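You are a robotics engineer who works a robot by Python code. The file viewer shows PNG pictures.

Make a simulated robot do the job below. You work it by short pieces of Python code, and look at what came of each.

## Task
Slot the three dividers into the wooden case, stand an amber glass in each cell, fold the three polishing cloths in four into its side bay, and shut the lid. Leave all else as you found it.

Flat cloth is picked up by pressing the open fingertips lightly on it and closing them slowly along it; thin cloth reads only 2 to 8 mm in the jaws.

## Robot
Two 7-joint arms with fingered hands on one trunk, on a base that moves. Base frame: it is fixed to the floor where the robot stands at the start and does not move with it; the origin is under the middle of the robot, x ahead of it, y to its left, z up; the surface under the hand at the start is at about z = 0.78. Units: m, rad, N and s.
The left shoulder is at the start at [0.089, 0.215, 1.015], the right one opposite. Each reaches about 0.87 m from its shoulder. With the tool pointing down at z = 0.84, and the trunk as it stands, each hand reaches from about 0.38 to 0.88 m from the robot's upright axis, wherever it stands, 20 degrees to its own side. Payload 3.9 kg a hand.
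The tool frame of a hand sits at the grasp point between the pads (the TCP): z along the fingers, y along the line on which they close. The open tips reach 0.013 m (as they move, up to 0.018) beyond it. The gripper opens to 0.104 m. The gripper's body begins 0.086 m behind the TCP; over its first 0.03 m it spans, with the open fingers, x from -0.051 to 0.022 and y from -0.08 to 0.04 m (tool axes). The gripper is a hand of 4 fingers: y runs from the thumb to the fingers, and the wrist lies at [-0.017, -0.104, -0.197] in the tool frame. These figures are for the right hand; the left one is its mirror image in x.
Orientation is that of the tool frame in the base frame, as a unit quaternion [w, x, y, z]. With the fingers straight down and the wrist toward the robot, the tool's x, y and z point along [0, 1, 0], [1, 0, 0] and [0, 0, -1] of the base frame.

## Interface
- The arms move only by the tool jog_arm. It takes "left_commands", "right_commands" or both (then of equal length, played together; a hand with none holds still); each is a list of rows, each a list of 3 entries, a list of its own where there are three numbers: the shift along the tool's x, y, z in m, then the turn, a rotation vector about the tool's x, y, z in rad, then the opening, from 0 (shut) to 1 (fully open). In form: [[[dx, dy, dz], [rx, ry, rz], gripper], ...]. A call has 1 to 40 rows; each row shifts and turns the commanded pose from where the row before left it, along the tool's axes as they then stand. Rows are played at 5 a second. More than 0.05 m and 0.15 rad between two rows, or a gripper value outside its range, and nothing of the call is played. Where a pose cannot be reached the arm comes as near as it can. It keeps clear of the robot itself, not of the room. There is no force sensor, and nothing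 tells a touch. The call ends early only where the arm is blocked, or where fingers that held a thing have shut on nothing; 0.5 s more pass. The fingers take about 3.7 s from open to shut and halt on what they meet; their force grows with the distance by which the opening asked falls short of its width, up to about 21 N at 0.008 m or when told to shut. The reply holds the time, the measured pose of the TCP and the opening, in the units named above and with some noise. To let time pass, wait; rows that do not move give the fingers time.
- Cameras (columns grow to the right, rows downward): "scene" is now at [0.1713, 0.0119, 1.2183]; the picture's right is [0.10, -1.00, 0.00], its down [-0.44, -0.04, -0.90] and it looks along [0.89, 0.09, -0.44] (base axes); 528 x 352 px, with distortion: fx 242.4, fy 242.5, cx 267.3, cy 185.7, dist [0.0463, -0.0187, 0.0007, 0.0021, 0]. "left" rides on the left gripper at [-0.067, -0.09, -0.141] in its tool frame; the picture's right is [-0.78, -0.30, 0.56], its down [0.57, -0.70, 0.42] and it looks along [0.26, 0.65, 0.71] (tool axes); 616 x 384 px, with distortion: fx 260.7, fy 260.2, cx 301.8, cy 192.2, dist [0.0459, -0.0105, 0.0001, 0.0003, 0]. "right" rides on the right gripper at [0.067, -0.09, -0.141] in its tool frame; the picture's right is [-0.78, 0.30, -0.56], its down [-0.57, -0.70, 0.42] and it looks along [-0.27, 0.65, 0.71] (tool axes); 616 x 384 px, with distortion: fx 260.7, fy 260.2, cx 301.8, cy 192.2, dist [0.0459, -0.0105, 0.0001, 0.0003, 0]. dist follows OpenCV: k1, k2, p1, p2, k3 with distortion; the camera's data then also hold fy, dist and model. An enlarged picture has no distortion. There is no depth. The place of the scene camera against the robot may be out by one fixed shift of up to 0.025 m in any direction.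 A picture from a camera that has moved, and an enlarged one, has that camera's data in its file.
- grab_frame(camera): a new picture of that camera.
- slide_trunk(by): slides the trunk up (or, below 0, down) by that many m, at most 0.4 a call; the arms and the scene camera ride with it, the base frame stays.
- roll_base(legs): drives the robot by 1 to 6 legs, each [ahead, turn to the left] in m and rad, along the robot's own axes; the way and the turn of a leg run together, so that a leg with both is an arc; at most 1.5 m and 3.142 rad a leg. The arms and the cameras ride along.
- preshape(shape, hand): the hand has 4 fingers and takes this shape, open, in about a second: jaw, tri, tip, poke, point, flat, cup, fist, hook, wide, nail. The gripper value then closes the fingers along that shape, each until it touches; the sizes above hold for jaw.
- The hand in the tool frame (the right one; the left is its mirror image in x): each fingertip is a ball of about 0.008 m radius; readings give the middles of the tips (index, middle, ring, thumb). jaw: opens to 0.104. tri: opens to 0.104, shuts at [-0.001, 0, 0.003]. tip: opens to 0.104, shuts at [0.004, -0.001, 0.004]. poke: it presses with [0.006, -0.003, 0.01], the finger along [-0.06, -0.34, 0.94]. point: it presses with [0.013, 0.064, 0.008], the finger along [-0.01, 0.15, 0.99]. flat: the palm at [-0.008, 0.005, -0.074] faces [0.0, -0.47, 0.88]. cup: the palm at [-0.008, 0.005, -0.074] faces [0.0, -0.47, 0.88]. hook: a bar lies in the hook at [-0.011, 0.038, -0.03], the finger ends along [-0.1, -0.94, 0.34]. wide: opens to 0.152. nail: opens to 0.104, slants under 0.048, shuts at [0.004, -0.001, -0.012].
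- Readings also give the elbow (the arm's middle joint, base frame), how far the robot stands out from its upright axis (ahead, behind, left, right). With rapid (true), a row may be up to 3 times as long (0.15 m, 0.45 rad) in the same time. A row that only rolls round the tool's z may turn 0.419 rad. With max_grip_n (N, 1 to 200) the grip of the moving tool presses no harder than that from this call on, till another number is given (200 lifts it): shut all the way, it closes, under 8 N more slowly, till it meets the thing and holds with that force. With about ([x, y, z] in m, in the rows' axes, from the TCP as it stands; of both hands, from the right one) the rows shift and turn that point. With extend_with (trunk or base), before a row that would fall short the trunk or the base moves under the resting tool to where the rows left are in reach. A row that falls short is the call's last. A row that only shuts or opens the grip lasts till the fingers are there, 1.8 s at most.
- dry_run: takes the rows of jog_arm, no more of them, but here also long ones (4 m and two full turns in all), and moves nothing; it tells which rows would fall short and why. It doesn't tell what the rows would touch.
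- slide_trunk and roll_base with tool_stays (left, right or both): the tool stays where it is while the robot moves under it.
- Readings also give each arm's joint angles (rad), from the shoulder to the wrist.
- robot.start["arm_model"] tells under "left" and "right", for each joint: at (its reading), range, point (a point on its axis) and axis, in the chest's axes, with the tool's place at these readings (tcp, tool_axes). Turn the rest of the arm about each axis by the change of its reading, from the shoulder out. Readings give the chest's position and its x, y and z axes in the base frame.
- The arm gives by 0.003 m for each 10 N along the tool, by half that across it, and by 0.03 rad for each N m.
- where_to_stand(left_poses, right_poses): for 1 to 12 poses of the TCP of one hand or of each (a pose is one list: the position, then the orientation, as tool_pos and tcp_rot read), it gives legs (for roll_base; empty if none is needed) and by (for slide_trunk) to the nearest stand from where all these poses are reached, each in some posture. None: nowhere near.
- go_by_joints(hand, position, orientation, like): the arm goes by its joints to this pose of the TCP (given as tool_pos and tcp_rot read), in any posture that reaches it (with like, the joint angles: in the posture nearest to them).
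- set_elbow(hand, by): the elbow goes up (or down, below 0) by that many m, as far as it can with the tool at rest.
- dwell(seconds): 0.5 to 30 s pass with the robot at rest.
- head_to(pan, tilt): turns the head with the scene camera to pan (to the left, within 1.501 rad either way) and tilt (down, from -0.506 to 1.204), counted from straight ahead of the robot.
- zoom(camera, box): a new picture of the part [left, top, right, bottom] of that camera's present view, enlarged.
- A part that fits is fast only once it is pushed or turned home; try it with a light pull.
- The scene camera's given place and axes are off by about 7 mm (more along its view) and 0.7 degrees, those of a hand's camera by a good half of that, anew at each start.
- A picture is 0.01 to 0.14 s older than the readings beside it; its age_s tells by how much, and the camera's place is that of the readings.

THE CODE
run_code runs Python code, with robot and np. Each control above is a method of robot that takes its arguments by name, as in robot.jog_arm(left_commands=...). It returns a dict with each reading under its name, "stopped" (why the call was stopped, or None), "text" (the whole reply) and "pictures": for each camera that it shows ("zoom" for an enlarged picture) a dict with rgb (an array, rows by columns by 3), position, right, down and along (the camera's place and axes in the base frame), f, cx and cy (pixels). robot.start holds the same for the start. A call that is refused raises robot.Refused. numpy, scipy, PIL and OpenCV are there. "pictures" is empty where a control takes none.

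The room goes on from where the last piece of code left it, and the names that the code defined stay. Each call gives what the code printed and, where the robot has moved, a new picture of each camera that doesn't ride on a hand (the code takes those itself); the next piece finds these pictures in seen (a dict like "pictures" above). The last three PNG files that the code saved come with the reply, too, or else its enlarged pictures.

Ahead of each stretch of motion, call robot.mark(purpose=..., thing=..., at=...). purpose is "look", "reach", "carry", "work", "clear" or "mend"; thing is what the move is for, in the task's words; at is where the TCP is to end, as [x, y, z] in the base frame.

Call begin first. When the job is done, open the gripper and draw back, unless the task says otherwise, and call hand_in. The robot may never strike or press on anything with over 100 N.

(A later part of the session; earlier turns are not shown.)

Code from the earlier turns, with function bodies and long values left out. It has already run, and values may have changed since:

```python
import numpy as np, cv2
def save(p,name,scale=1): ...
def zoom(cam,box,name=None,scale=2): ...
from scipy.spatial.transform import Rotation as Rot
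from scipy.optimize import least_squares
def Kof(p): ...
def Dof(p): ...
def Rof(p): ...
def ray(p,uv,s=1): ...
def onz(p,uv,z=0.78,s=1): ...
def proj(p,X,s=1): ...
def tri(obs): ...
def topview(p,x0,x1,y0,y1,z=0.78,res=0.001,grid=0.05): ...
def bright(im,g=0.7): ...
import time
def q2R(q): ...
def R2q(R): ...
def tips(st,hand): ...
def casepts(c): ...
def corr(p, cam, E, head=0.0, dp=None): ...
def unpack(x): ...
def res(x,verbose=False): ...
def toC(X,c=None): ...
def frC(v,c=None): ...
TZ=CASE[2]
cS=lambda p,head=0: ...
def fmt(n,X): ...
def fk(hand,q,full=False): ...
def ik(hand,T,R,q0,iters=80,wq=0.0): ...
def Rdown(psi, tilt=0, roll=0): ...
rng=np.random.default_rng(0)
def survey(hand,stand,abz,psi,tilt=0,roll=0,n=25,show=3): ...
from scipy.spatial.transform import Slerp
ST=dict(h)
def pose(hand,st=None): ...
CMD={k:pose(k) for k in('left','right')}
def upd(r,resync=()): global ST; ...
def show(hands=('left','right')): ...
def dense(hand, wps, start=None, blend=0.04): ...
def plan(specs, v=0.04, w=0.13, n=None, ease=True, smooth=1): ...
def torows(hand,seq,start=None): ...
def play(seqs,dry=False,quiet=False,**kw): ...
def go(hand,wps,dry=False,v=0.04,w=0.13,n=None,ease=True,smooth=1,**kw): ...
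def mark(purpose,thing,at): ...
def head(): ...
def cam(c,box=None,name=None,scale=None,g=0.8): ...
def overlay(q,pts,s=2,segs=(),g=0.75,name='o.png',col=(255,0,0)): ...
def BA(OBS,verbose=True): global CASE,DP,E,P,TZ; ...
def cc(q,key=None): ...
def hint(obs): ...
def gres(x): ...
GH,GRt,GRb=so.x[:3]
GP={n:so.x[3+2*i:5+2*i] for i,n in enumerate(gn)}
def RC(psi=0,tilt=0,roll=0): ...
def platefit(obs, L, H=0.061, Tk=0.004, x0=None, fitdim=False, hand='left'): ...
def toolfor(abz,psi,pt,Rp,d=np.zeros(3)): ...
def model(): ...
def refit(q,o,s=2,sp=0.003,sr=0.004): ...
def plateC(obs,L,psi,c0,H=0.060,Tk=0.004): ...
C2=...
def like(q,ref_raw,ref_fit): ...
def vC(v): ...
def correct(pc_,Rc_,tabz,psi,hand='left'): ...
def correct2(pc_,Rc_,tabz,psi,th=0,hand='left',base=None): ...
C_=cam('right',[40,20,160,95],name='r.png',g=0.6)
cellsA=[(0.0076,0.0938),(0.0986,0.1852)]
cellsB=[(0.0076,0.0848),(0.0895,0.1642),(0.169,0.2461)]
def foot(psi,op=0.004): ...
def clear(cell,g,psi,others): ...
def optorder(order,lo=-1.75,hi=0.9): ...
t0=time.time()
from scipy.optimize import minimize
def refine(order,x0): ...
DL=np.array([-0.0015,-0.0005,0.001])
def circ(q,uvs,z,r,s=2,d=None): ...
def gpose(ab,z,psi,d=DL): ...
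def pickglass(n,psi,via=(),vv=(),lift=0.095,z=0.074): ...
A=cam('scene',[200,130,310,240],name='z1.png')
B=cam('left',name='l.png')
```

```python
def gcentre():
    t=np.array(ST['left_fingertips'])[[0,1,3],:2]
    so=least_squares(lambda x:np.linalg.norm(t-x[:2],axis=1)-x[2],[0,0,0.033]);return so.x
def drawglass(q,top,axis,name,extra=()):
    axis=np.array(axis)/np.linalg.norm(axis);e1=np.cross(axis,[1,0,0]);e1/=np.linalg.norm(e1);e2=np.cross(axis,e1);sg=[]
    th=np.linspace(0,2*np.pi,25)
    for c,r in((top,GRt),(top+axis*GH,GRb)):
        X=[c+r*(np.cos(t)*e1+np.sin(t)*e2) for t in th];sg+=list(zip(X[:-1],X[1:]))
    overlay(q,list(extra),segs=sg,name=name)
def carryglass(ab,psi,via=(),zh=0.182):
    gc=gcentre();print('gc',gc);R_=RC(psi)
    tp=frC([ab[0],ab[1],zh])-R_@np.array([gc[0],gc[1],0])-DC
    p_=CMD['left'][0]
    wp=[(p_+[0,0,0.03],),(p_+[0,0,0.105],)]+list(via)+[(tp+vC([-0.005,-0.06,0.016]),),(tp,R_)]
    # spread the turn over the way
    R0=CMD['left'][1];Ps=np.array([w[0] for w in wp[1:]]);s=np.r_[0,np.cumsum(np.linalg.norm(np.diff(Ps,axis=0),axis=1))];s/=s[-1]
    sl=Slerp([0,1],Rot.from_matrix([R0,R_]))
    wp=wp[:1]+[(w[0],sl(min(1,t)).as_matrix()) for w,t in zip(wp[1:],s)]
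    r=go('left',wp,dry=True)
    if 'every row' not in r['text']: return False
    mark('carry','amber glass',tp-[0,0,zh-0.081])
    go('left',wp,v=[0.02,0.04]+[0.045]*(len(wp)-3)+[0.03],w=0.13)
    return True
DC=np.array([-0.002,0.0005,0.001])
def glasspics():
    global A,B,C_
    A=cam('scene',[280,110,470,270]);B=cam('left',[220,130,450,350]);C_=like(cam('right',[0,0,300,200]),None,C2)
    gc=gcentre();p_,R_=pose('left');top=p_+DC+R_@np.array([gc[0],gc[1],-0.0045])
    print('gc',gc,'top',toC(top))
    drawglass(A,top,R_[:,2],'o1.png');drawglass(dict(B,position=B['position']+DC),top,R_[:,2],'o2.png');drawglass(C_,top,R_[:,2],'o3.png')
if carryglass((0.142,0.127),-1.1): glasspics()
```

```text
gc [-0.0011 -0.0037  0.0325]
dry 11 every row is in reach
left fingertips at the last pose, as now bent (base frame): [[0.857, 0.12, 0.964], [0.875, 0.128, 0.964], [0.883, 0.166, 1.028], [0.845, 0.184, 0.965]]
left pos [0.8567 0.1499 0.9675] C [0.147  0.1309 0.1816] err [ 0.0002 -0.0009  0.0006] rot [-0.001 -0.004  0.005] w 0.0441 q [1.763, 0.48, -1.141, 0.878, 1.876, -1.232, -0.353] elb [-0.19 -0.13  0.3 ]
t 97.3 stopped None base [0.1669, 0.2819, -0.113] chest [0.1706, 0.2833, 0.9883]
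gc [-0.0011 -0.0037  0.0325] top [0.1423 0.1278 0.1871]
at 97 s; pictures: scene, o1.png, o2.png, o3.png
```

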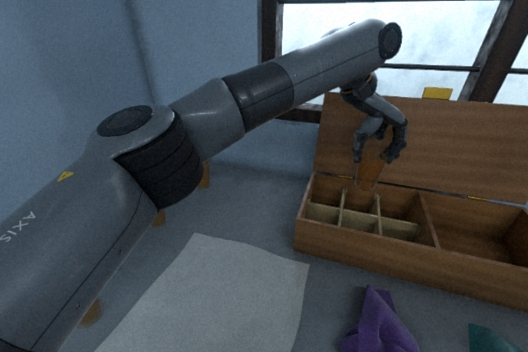

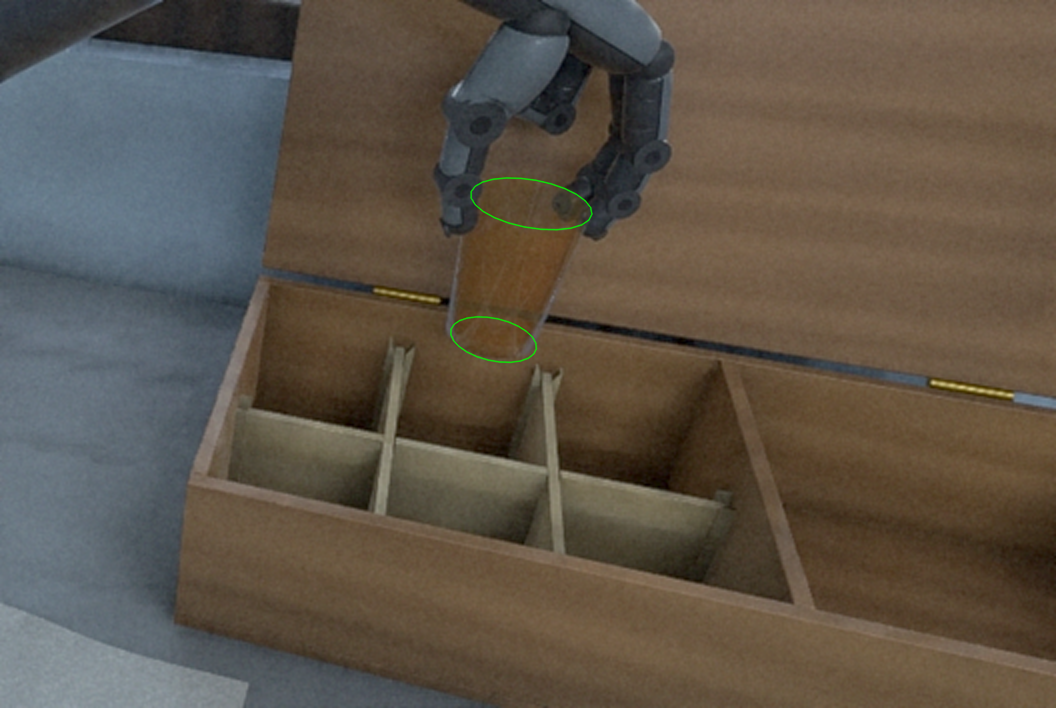

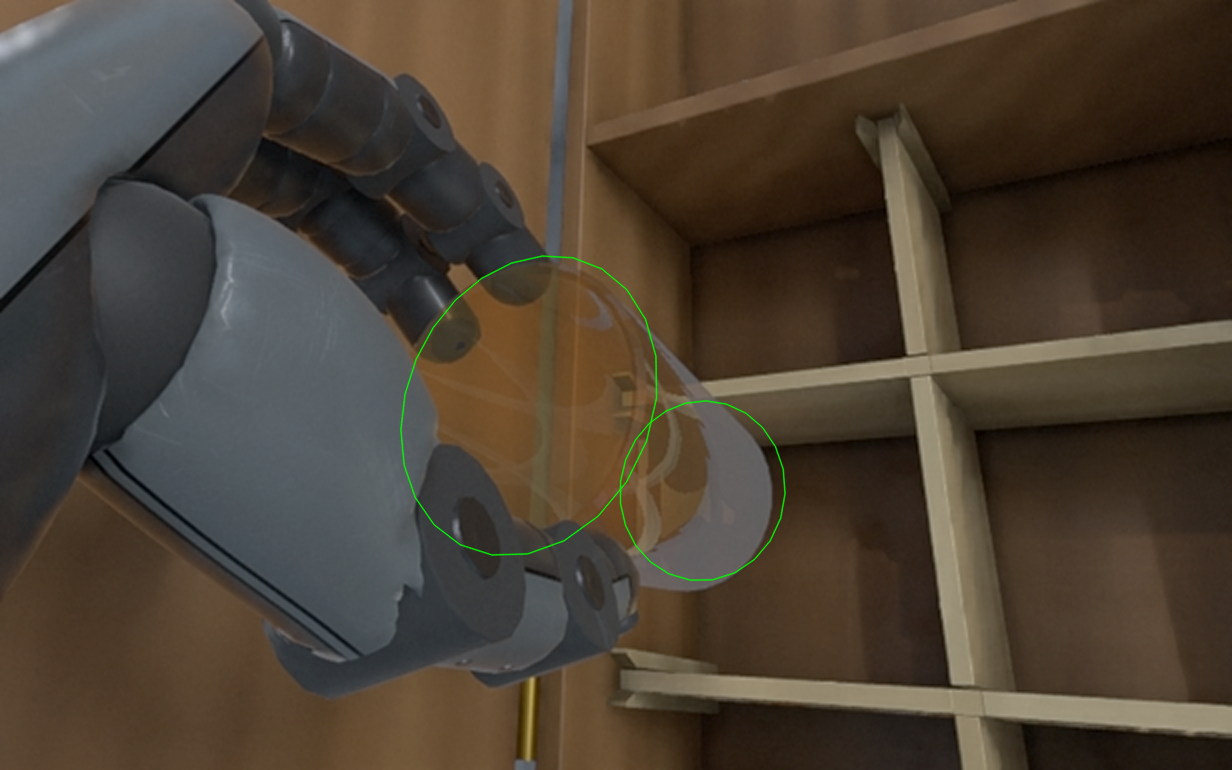

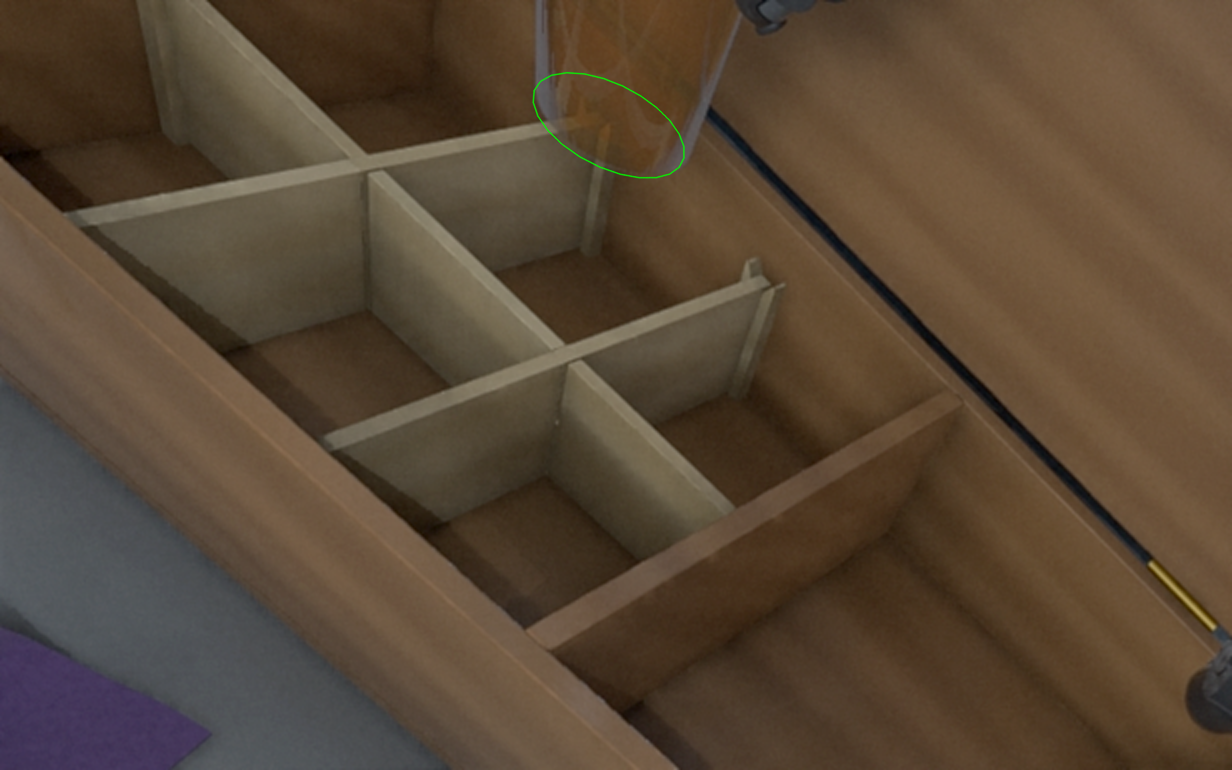

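```python
def setglass(ab,zt=0.0808,d=np.zeros(3),w=0.056):
    gc=gcentre();R_=CMD['left'][1]
    tp=frC([ab[0],ab[1],0])-R_@np.array([gc[0],gc[1],0])-DC+vC(d);tp[2]=TZ+zt-0.0006
    go('left',[(tp+[0,0,0.055],),(tp+[0,0,0.012],),(tp,)],v=[0.025,0.02,0.005])
    print(ST['left_fingertips'])
    return tp
def letgo(w=0.057):
    gc=gcentre();p_,R_=CMD['left'];pn=p_+R_@np.array([0,gc[1],0])*0.8
    mark('clear','amber glass',pn+[0,0,0.06])
    g=w/0.104
    play({'left':[(p_,R_,g),(pn,R_,g)]},quiet=True);print(ST['left_grip_width'],ST['left_fingertips'])
    return pn
setglass((0.137,0.127))
A=cam('scene',[300,150,450,250],name='z1.png');C_=cam('right',[0,0,300,200],name='r.png');B=cam('left',[220,130,450,350],name='l.png')
```

```text
left pos [0.8512 0.151  0.8676] C [0.1414 0.1306 0.0817] err [-0.0004 -0.0005  0.0015] rot [ 0.    -0.002  0.003] w 0.0441 q [1.602, 0.55, -1.23, 1.108, 1.812, -1.042, -0.286] elb [-0.18 -0.17  0.25]
t 99.3 stopped None base [0.1669, 0.2819, -0.113] chest [0.1704, 0.2832, 0.9884]
[[-0.0097, 0.0276, 0.0034], [0.011, 0.0264, 0.0035], [0.0299, -0.005, -0.0628], [-0.0003, -0.0362, 0.0031]]
at 99 s; pictures: scene, z1.png, r.png, l.png
```

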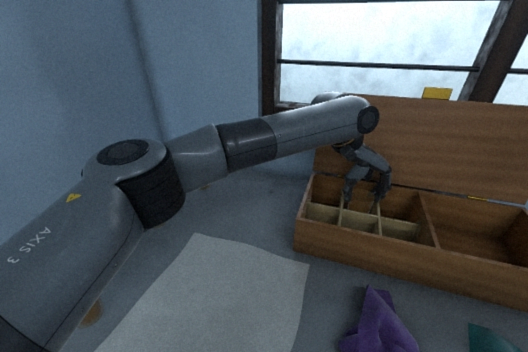

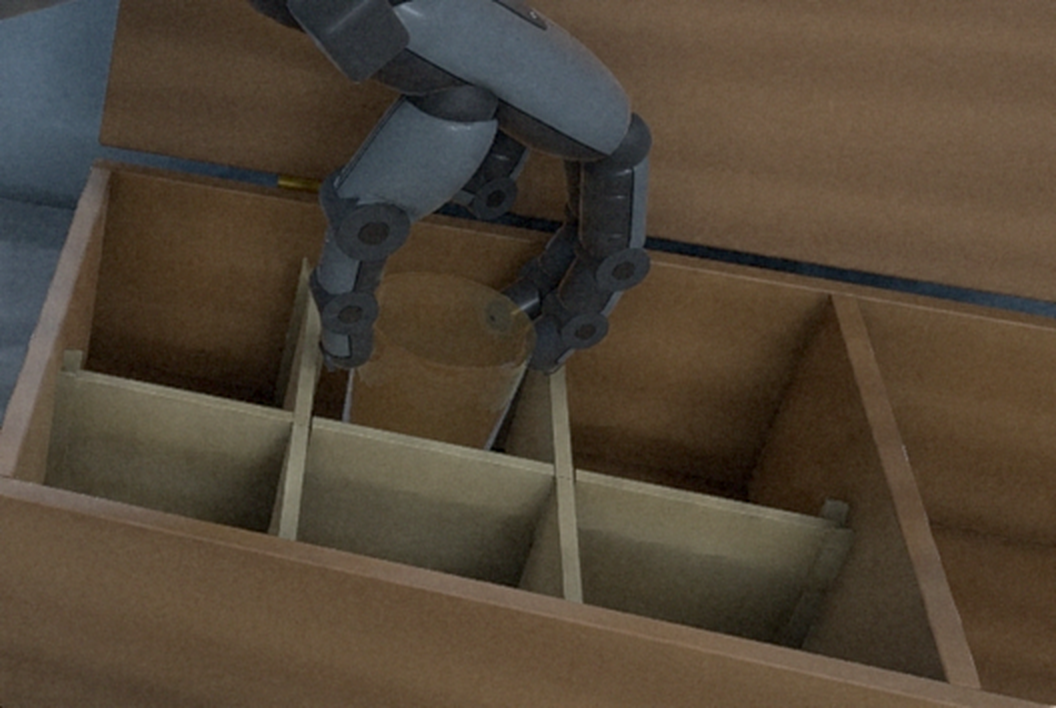

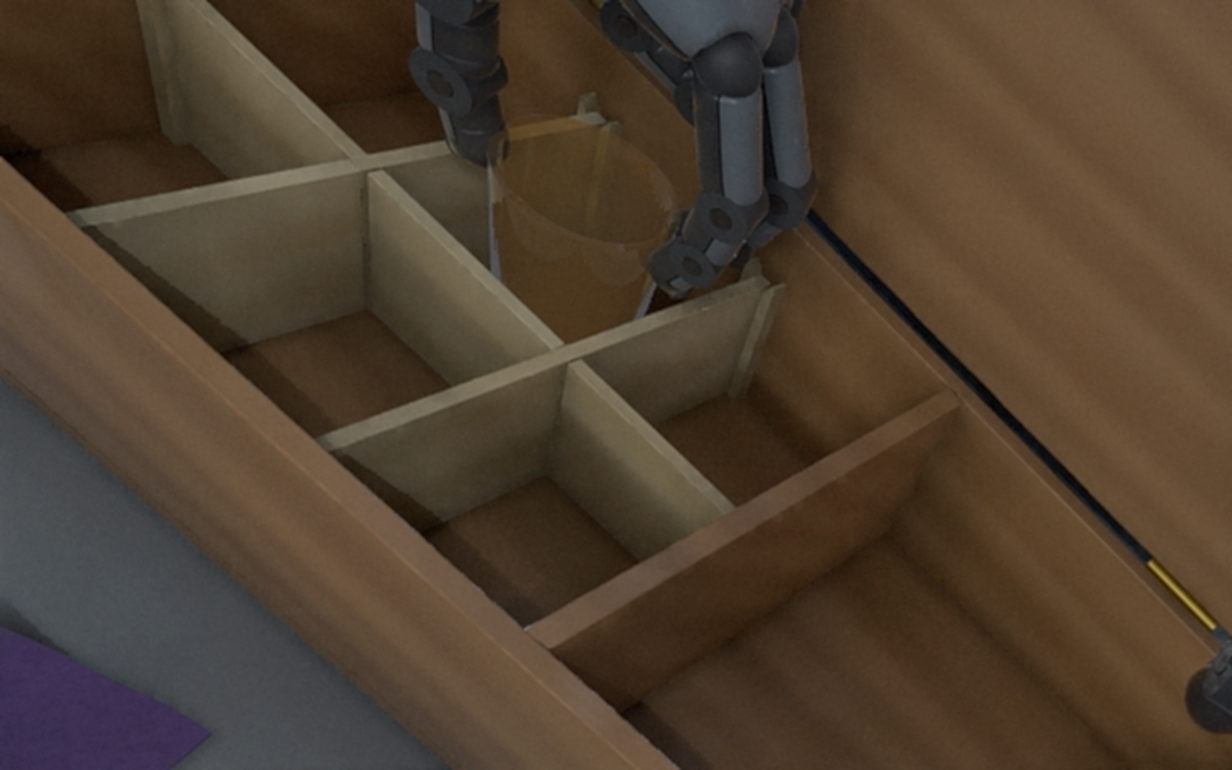

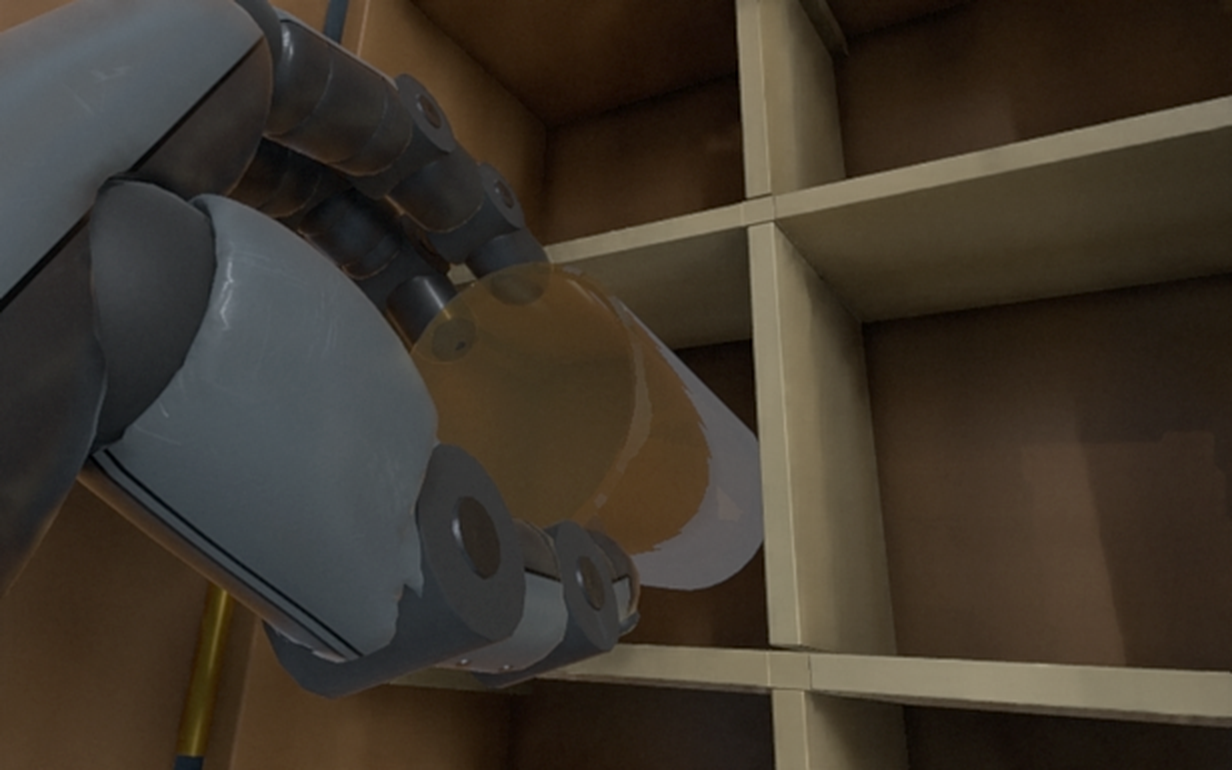

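```python
pn=letgo()
go('left',[(pn+[0,0,0.012],),(pn+vC([-0.003,0,0.04]),)],v=[0.008,0.02],quiet=True)
C_=cam('right',[0,0,300,200],name='r.png')
ok=pickglass('g5',-0.3,via=[(frC([0.115,0.06,0.15]),RC(-0.95),0.6),(frC([0.125,-0.12,0.16]),RC(-0.6),0.75)],vv=[0.04,0.045])
A=cam('scene',[300,150,450,250],name='z1.png');B=cam('left',[220,130,450,350],name='l.png')
```

```text
0.057 [[-0.0101, 0.0358, 0.0038], [0.0112, 0.0361, 0.0044], [0.0298, -0.0068, -0.0545], [-0.0003, -0.0381, 0.0026]]
dry 15 every row is in reach
left fingertips at the last pose, as now bent (base frame): [[0.966, 0.57, 0.855], [0.975, 0.589, 0.855], [0.944, 0.625, 0.913], [0.903, 0.611, 0.856]]
left pos [0.9376 0.596  0.8595] C [ 0.1637 -0.3222  0.0736] err [ 0.0011 -0.0005  0.0006] rot [0.004 0.    0.006] w 0.0783 q [1.398, 1.239, -1.278, 1.159, 1.796, -0.972, -0.143] elb [-0.28 -0.34  0.26]
t 106.3 stopped None base [0.1669, 0.2819, -0.113] chest [0.1703, 0.2833, 0.9883]
0.0452 [[-0.0097, 0.0314, 0.0042], [0.0113, 0.0301, 0.0038], [0.0305, -0.0075, -0.0601], [0.0001, -0.0329, 0.0032]]
at 109 s; pictures: scene, r.png, z1.png, l.png
```

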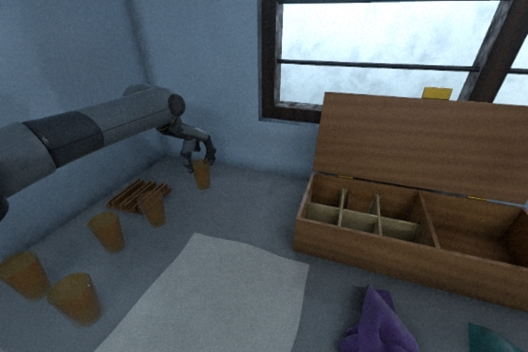

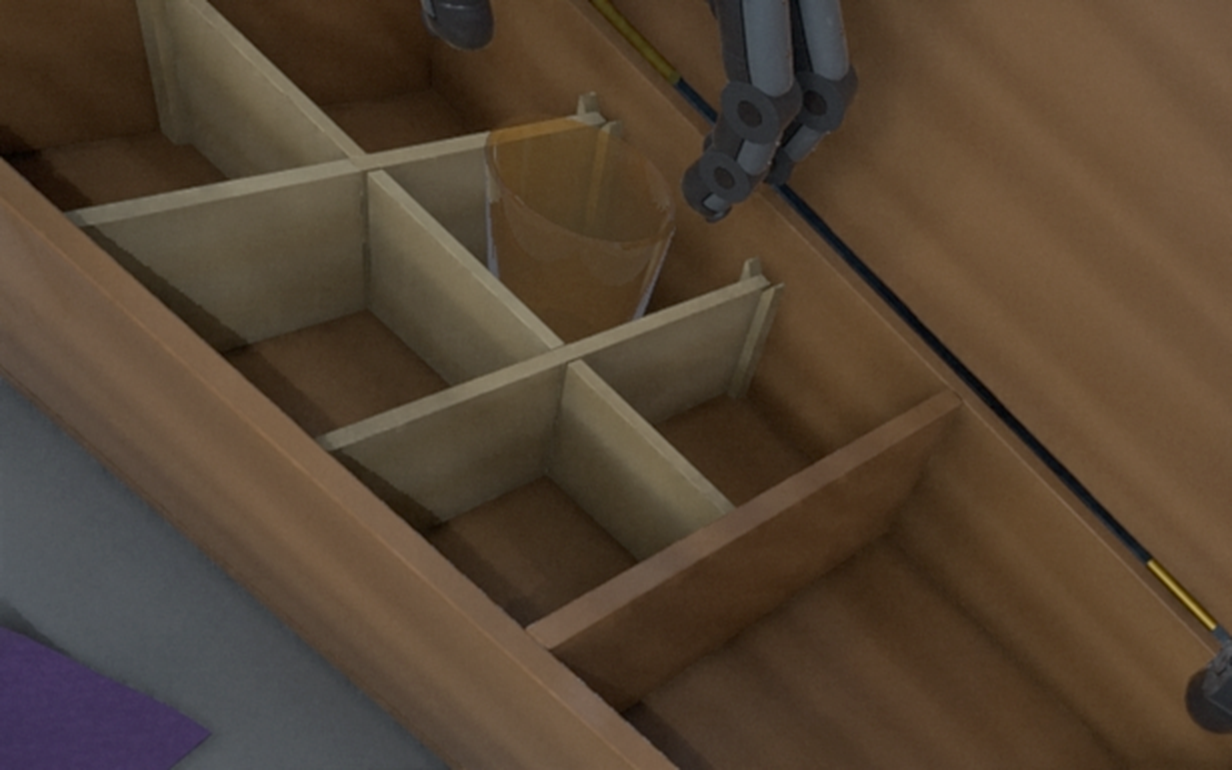

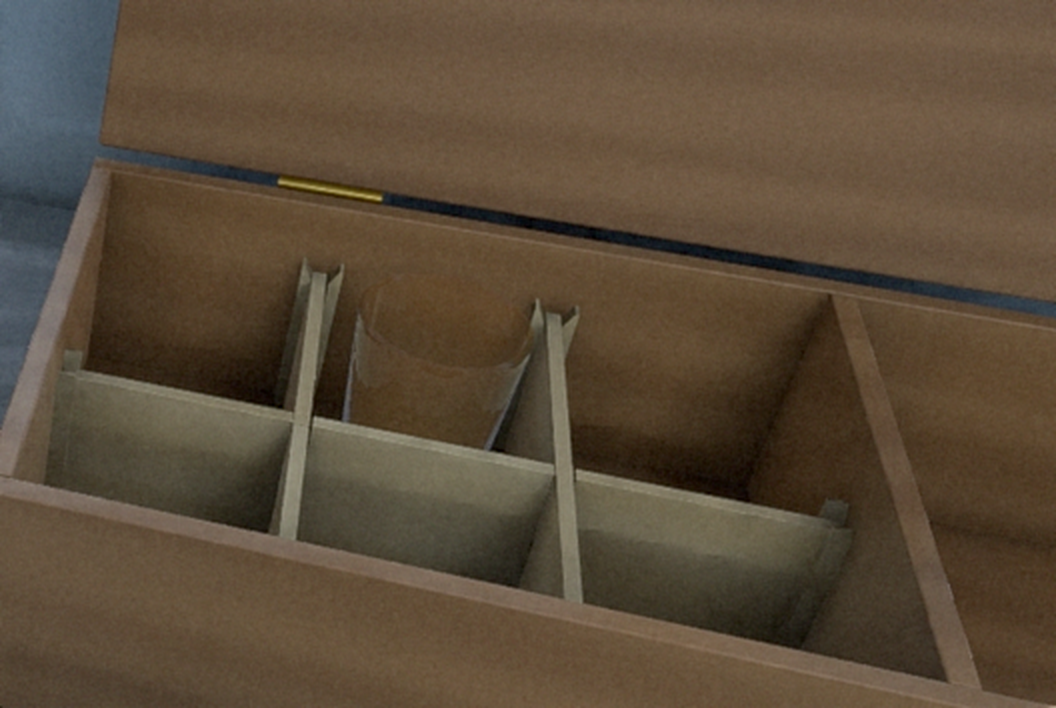

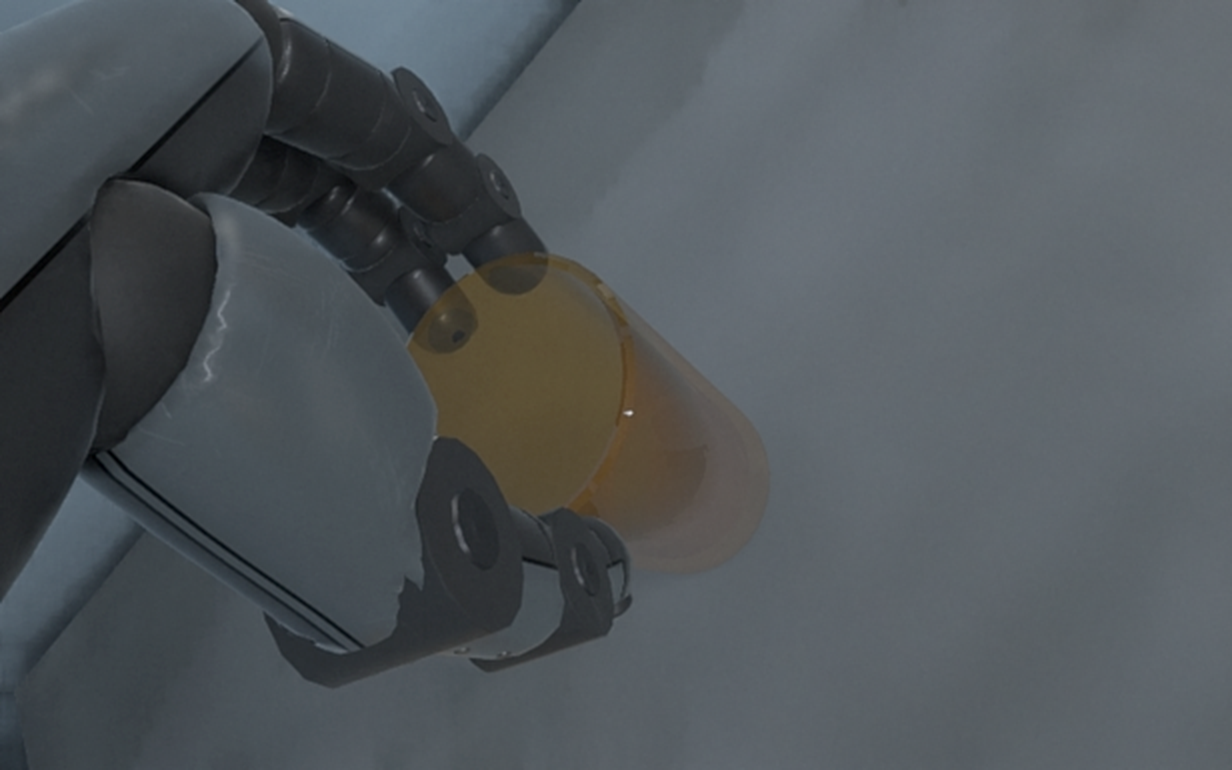

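```python
if carryglass((0.128,0.212),0.0,via=[(frC([0.12,-0.10,0.2]),)]): glasspics()
```

```text
gc [-0.0011 -0.0002  0.0327]
dry 18 every row is in reach
left fingertips at the last pose, as now bent (base frame): [[0.857, 0.057, 0.964], [0.859, 0.078, 0.964], [0.826, 0.102, 1.028], [0.795, 0.077, 0.965]]
left pos [0.8276 0.0714 0.9678] C [0.1294 0.2127 0.1819] err [-0.001  -0.0015  0.0009] rot [-0.    -0.003  0.006] w 0.0448 q [1.943, 0.318, -1.44, 1.065, 1.386, -1.307, 1.173] elb [-0.2  -0.07  0.33]
t 112.9 stopped None base [0.1669, 0.2819, -0.113] chest [0.1705, 0.2831, 0.9882]
gc [-0.0031 -0.0005  0.0326] top [0.1269 0.2155 0.1875]
at 113 s; pictures: scene, o1.png, o2.png, o3.png
```

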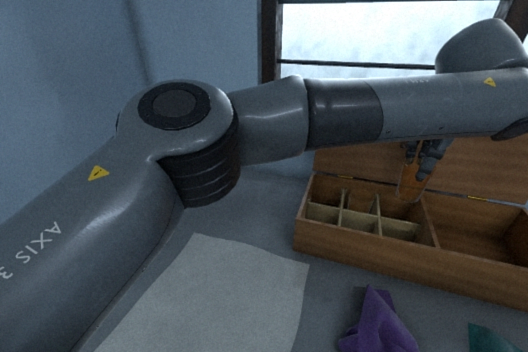

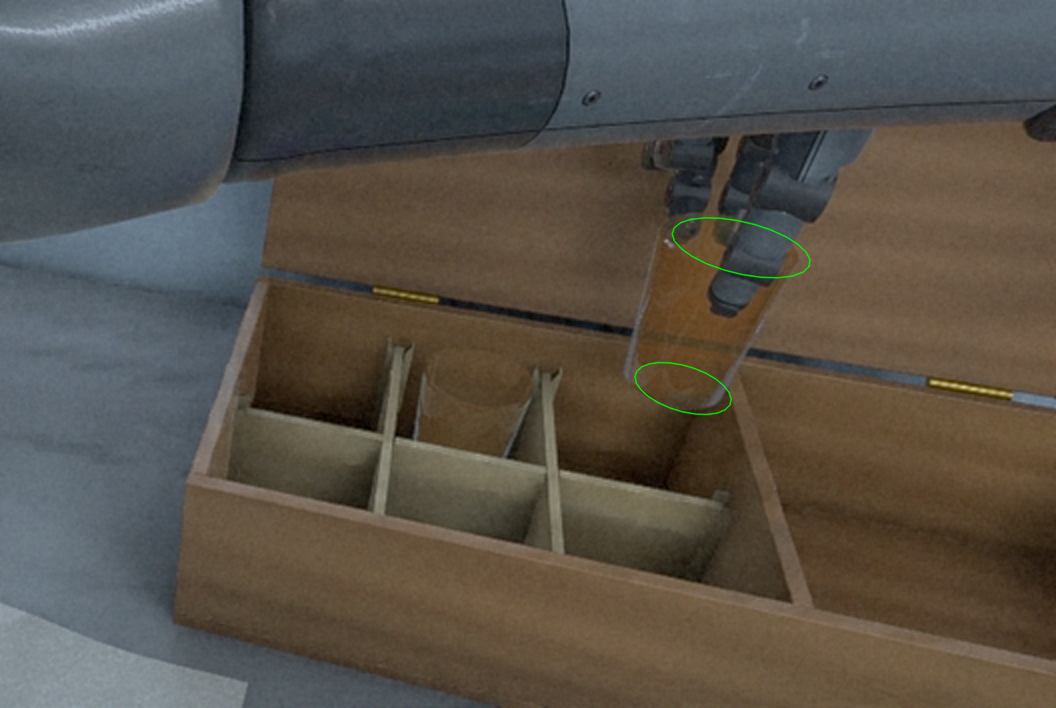

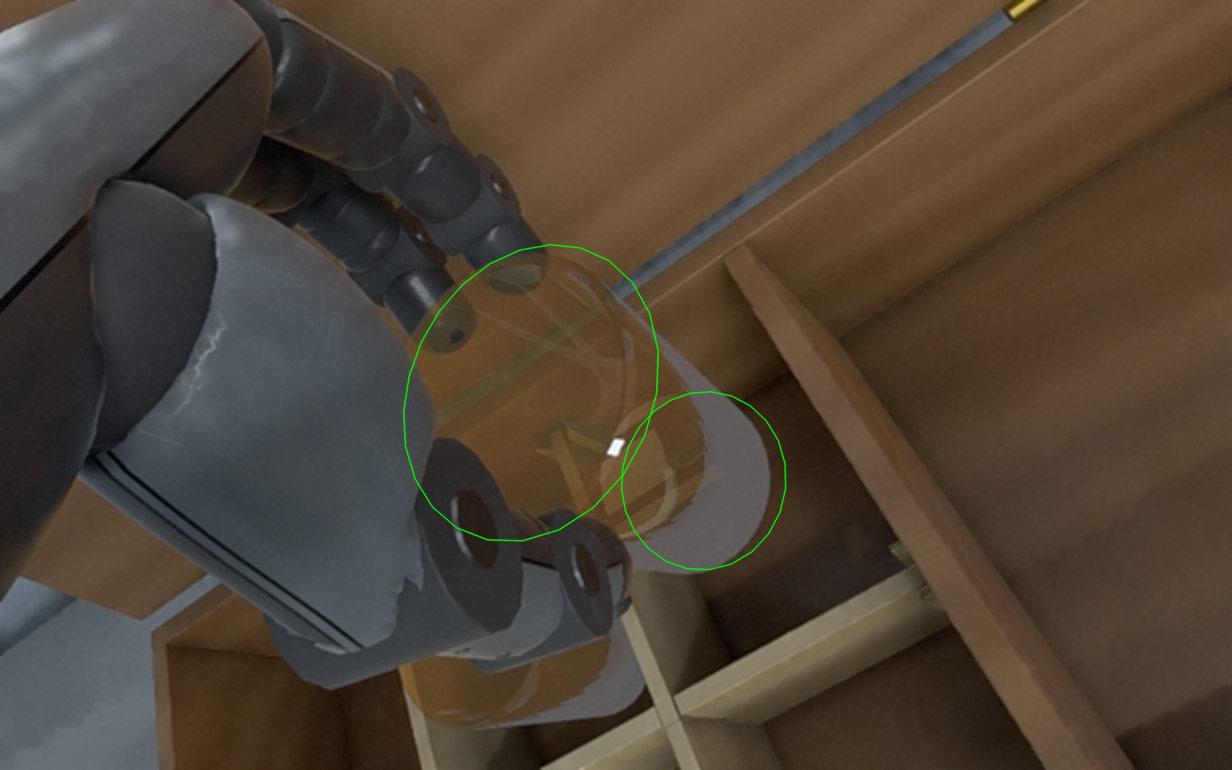

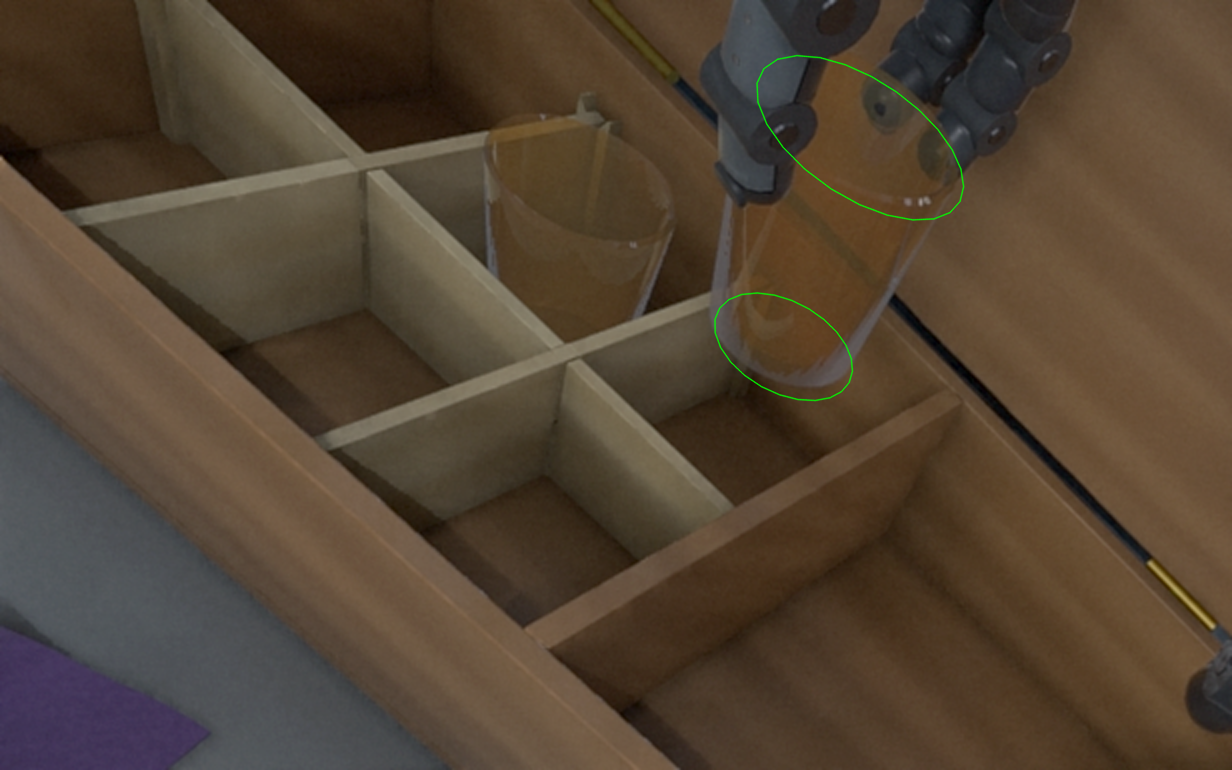

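```python
def gcentre():
    t=np.array(ST['left_fingertips']);yf=(t[0,1]+t[1,1])/2;yt=t[3,1]
    yc=(yf*yf+0.0104**2-yt*yt)/(2*(yf-yt));return np.array([0.0007,yc,yc-yt])
setglass((0.1285,0.212))
C_=cam('right',[0,0,300,200],name='r.png');B=cam('left',[220,130,450,350],name='l.png')
```

```text
left pos [0.8283 0.0698 0.8673] C [0.1303 0.2142 0.0814] err [-0.0009 -0.0012  0.0012] rot [-0.002 -0.001  0.005] w 0.0448 q [1.812, 0.321, -1.545, 1.189, 1.264, -1.187, 1.325] elb [-0.19 -0.09  0.29]
t 114.7 stopped None base [0.1669, 0.2819, -0.113] chest [0.1705, 0.2831, 0.9884]
[[-0.0097, 0.0314, 0.0042], [0.011, 0.0289, 0.0031], [0.0299, -0.0055, -0.0631], [0.0002, -0.0329, 0.0036]]
at 115 s; pictures: scene, r.png, l.png
```

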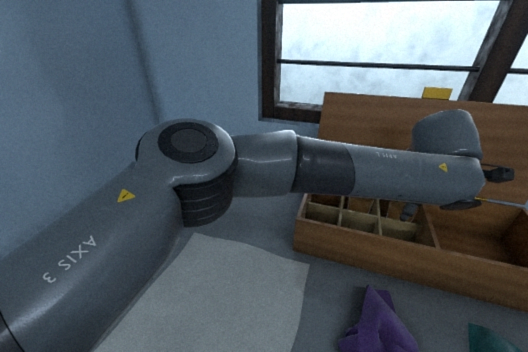

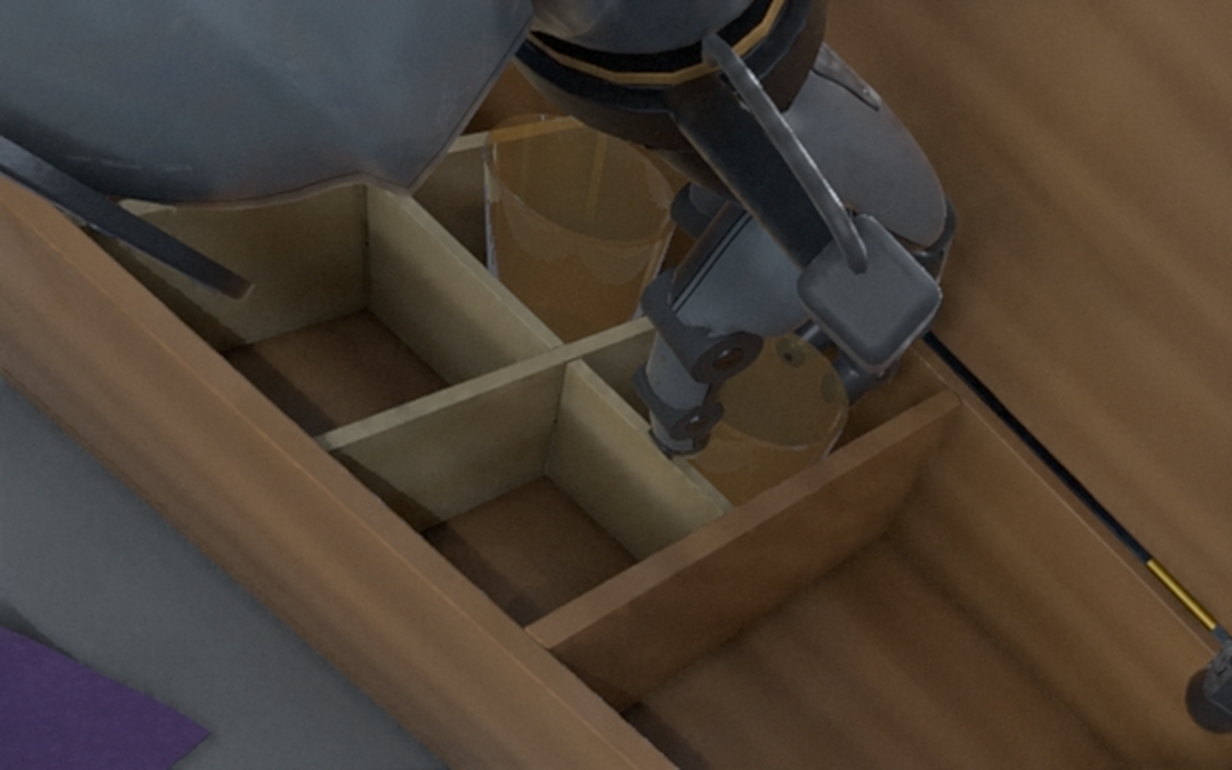

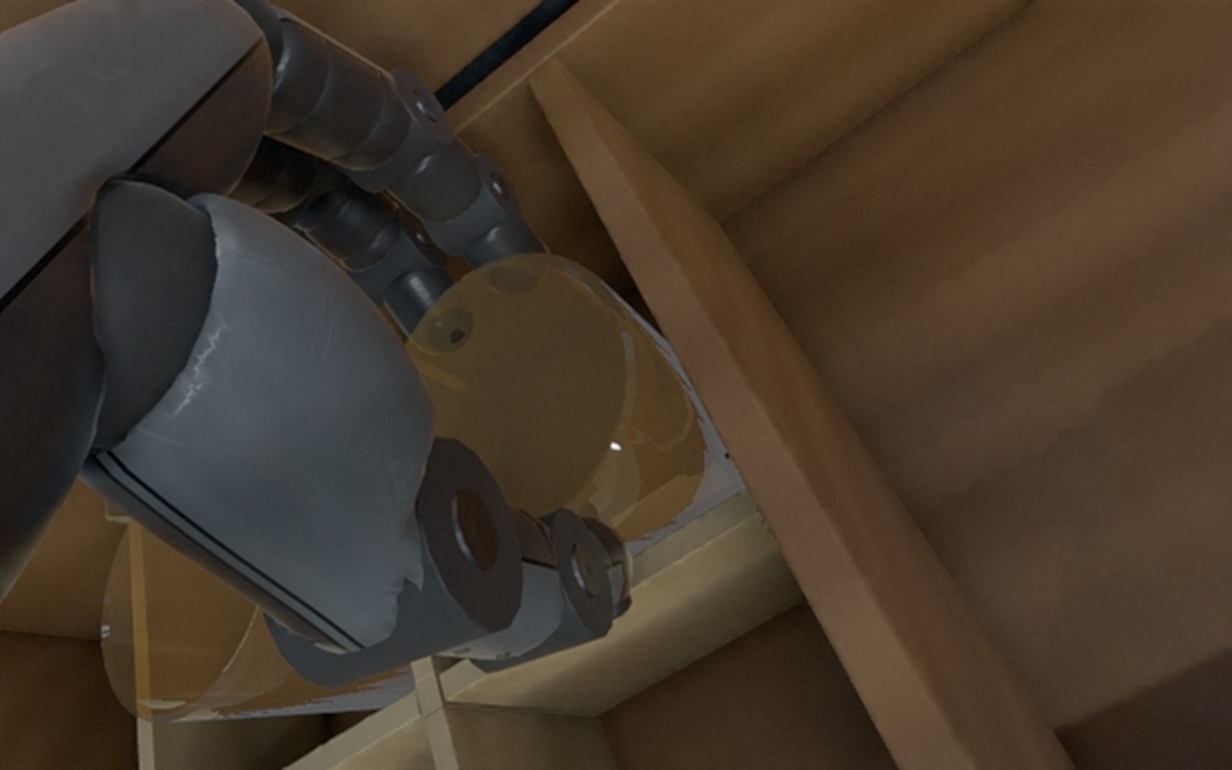

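```python
pn=letgo()
ok=pickglass('g4',0.0,via=[(pn+[0,0,0.012],),(pn+vC([-0.003,0,0.04]),),(frC([0.11,0.14,0.15]),None,0.6),(frC([0.03,-0.18,0.16]),RC(0),0.75)],vv=[0.008,0.02,0.04,0.045])
if ok and 0.04<ST['left_grip_width']<0.05:
    if carryglass((0.1285,0.042),0.0): glasspics()
```

```text
0.0574 [[-0.0102, 0.0361, 0.0041], [0.0109, 0.0353, 0.0037], [0.0296, -0.0066, -0.0594], [0.0005, -0.0386, 0.0027]]
dry 19 every row is in reach
left fingertips at the last pose, as now bent (base frame): [[0.798, 0.628, 0.856], [0.8, 0.649, 0.856], [0.762, 0.674, 0.919], [0.726, 0.649, 0.857]]
left pos [0.7636 0.6436 0.8595] C [-0.0153 -0.3446  0.0736] err [ 0.0014 -0.0005  0.0006] rot [ 0.004 -0.002  0.   ] w 0.079 q [1.426, 1.948, -1.489, 2.075, 1.527, -0.801, 0.51] elb [-0.47 -0.4   0.31]
t 120.9 stopped None base [0.1669, 0.2819, -0.113] chest [0.1704, 0.2833, 0.9887]
0.046 [[-0.0092, 0.0273, 0.0039], [0.011, 0.0286, 0.0033], [0.0301, -0.007, -0.0588], [-0.0003, -0.0357, 0.0028]]
gc [ 0.0007 -0.003   0.0327]
dry 15 every row is in reach
left fingertips at the last pose, as now bent (base frame): [[0.882, 0.225, 0.963], [0.886, 0.245, 0.964], [0.853, 0.269, 1.026], [0.821, 0.243, 0.965]]
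left pos [0.856 0.238 0.967] C [0.1338 0.0438 0.1811] err [ 0.0001 -0.0009  0.0001] rot [ 0.005 -0.003 -0.001] w 0.0452 q [1.834, 0.829, -1.445, 1.511, 1.381, -1.257, 1.11] elb [-0.22 -0.22  0.33]
t 126.9 stopped None base [0.1669, 0.2819, -0.113] chest [0.1705, 0.2831, 0.9883]
gc [ 0.0007 -0.0028  0.0324] top [0.129  0.0428 0.1867]
at 127 s; pictures: scene, o1.png, o2.png, o3.png
```

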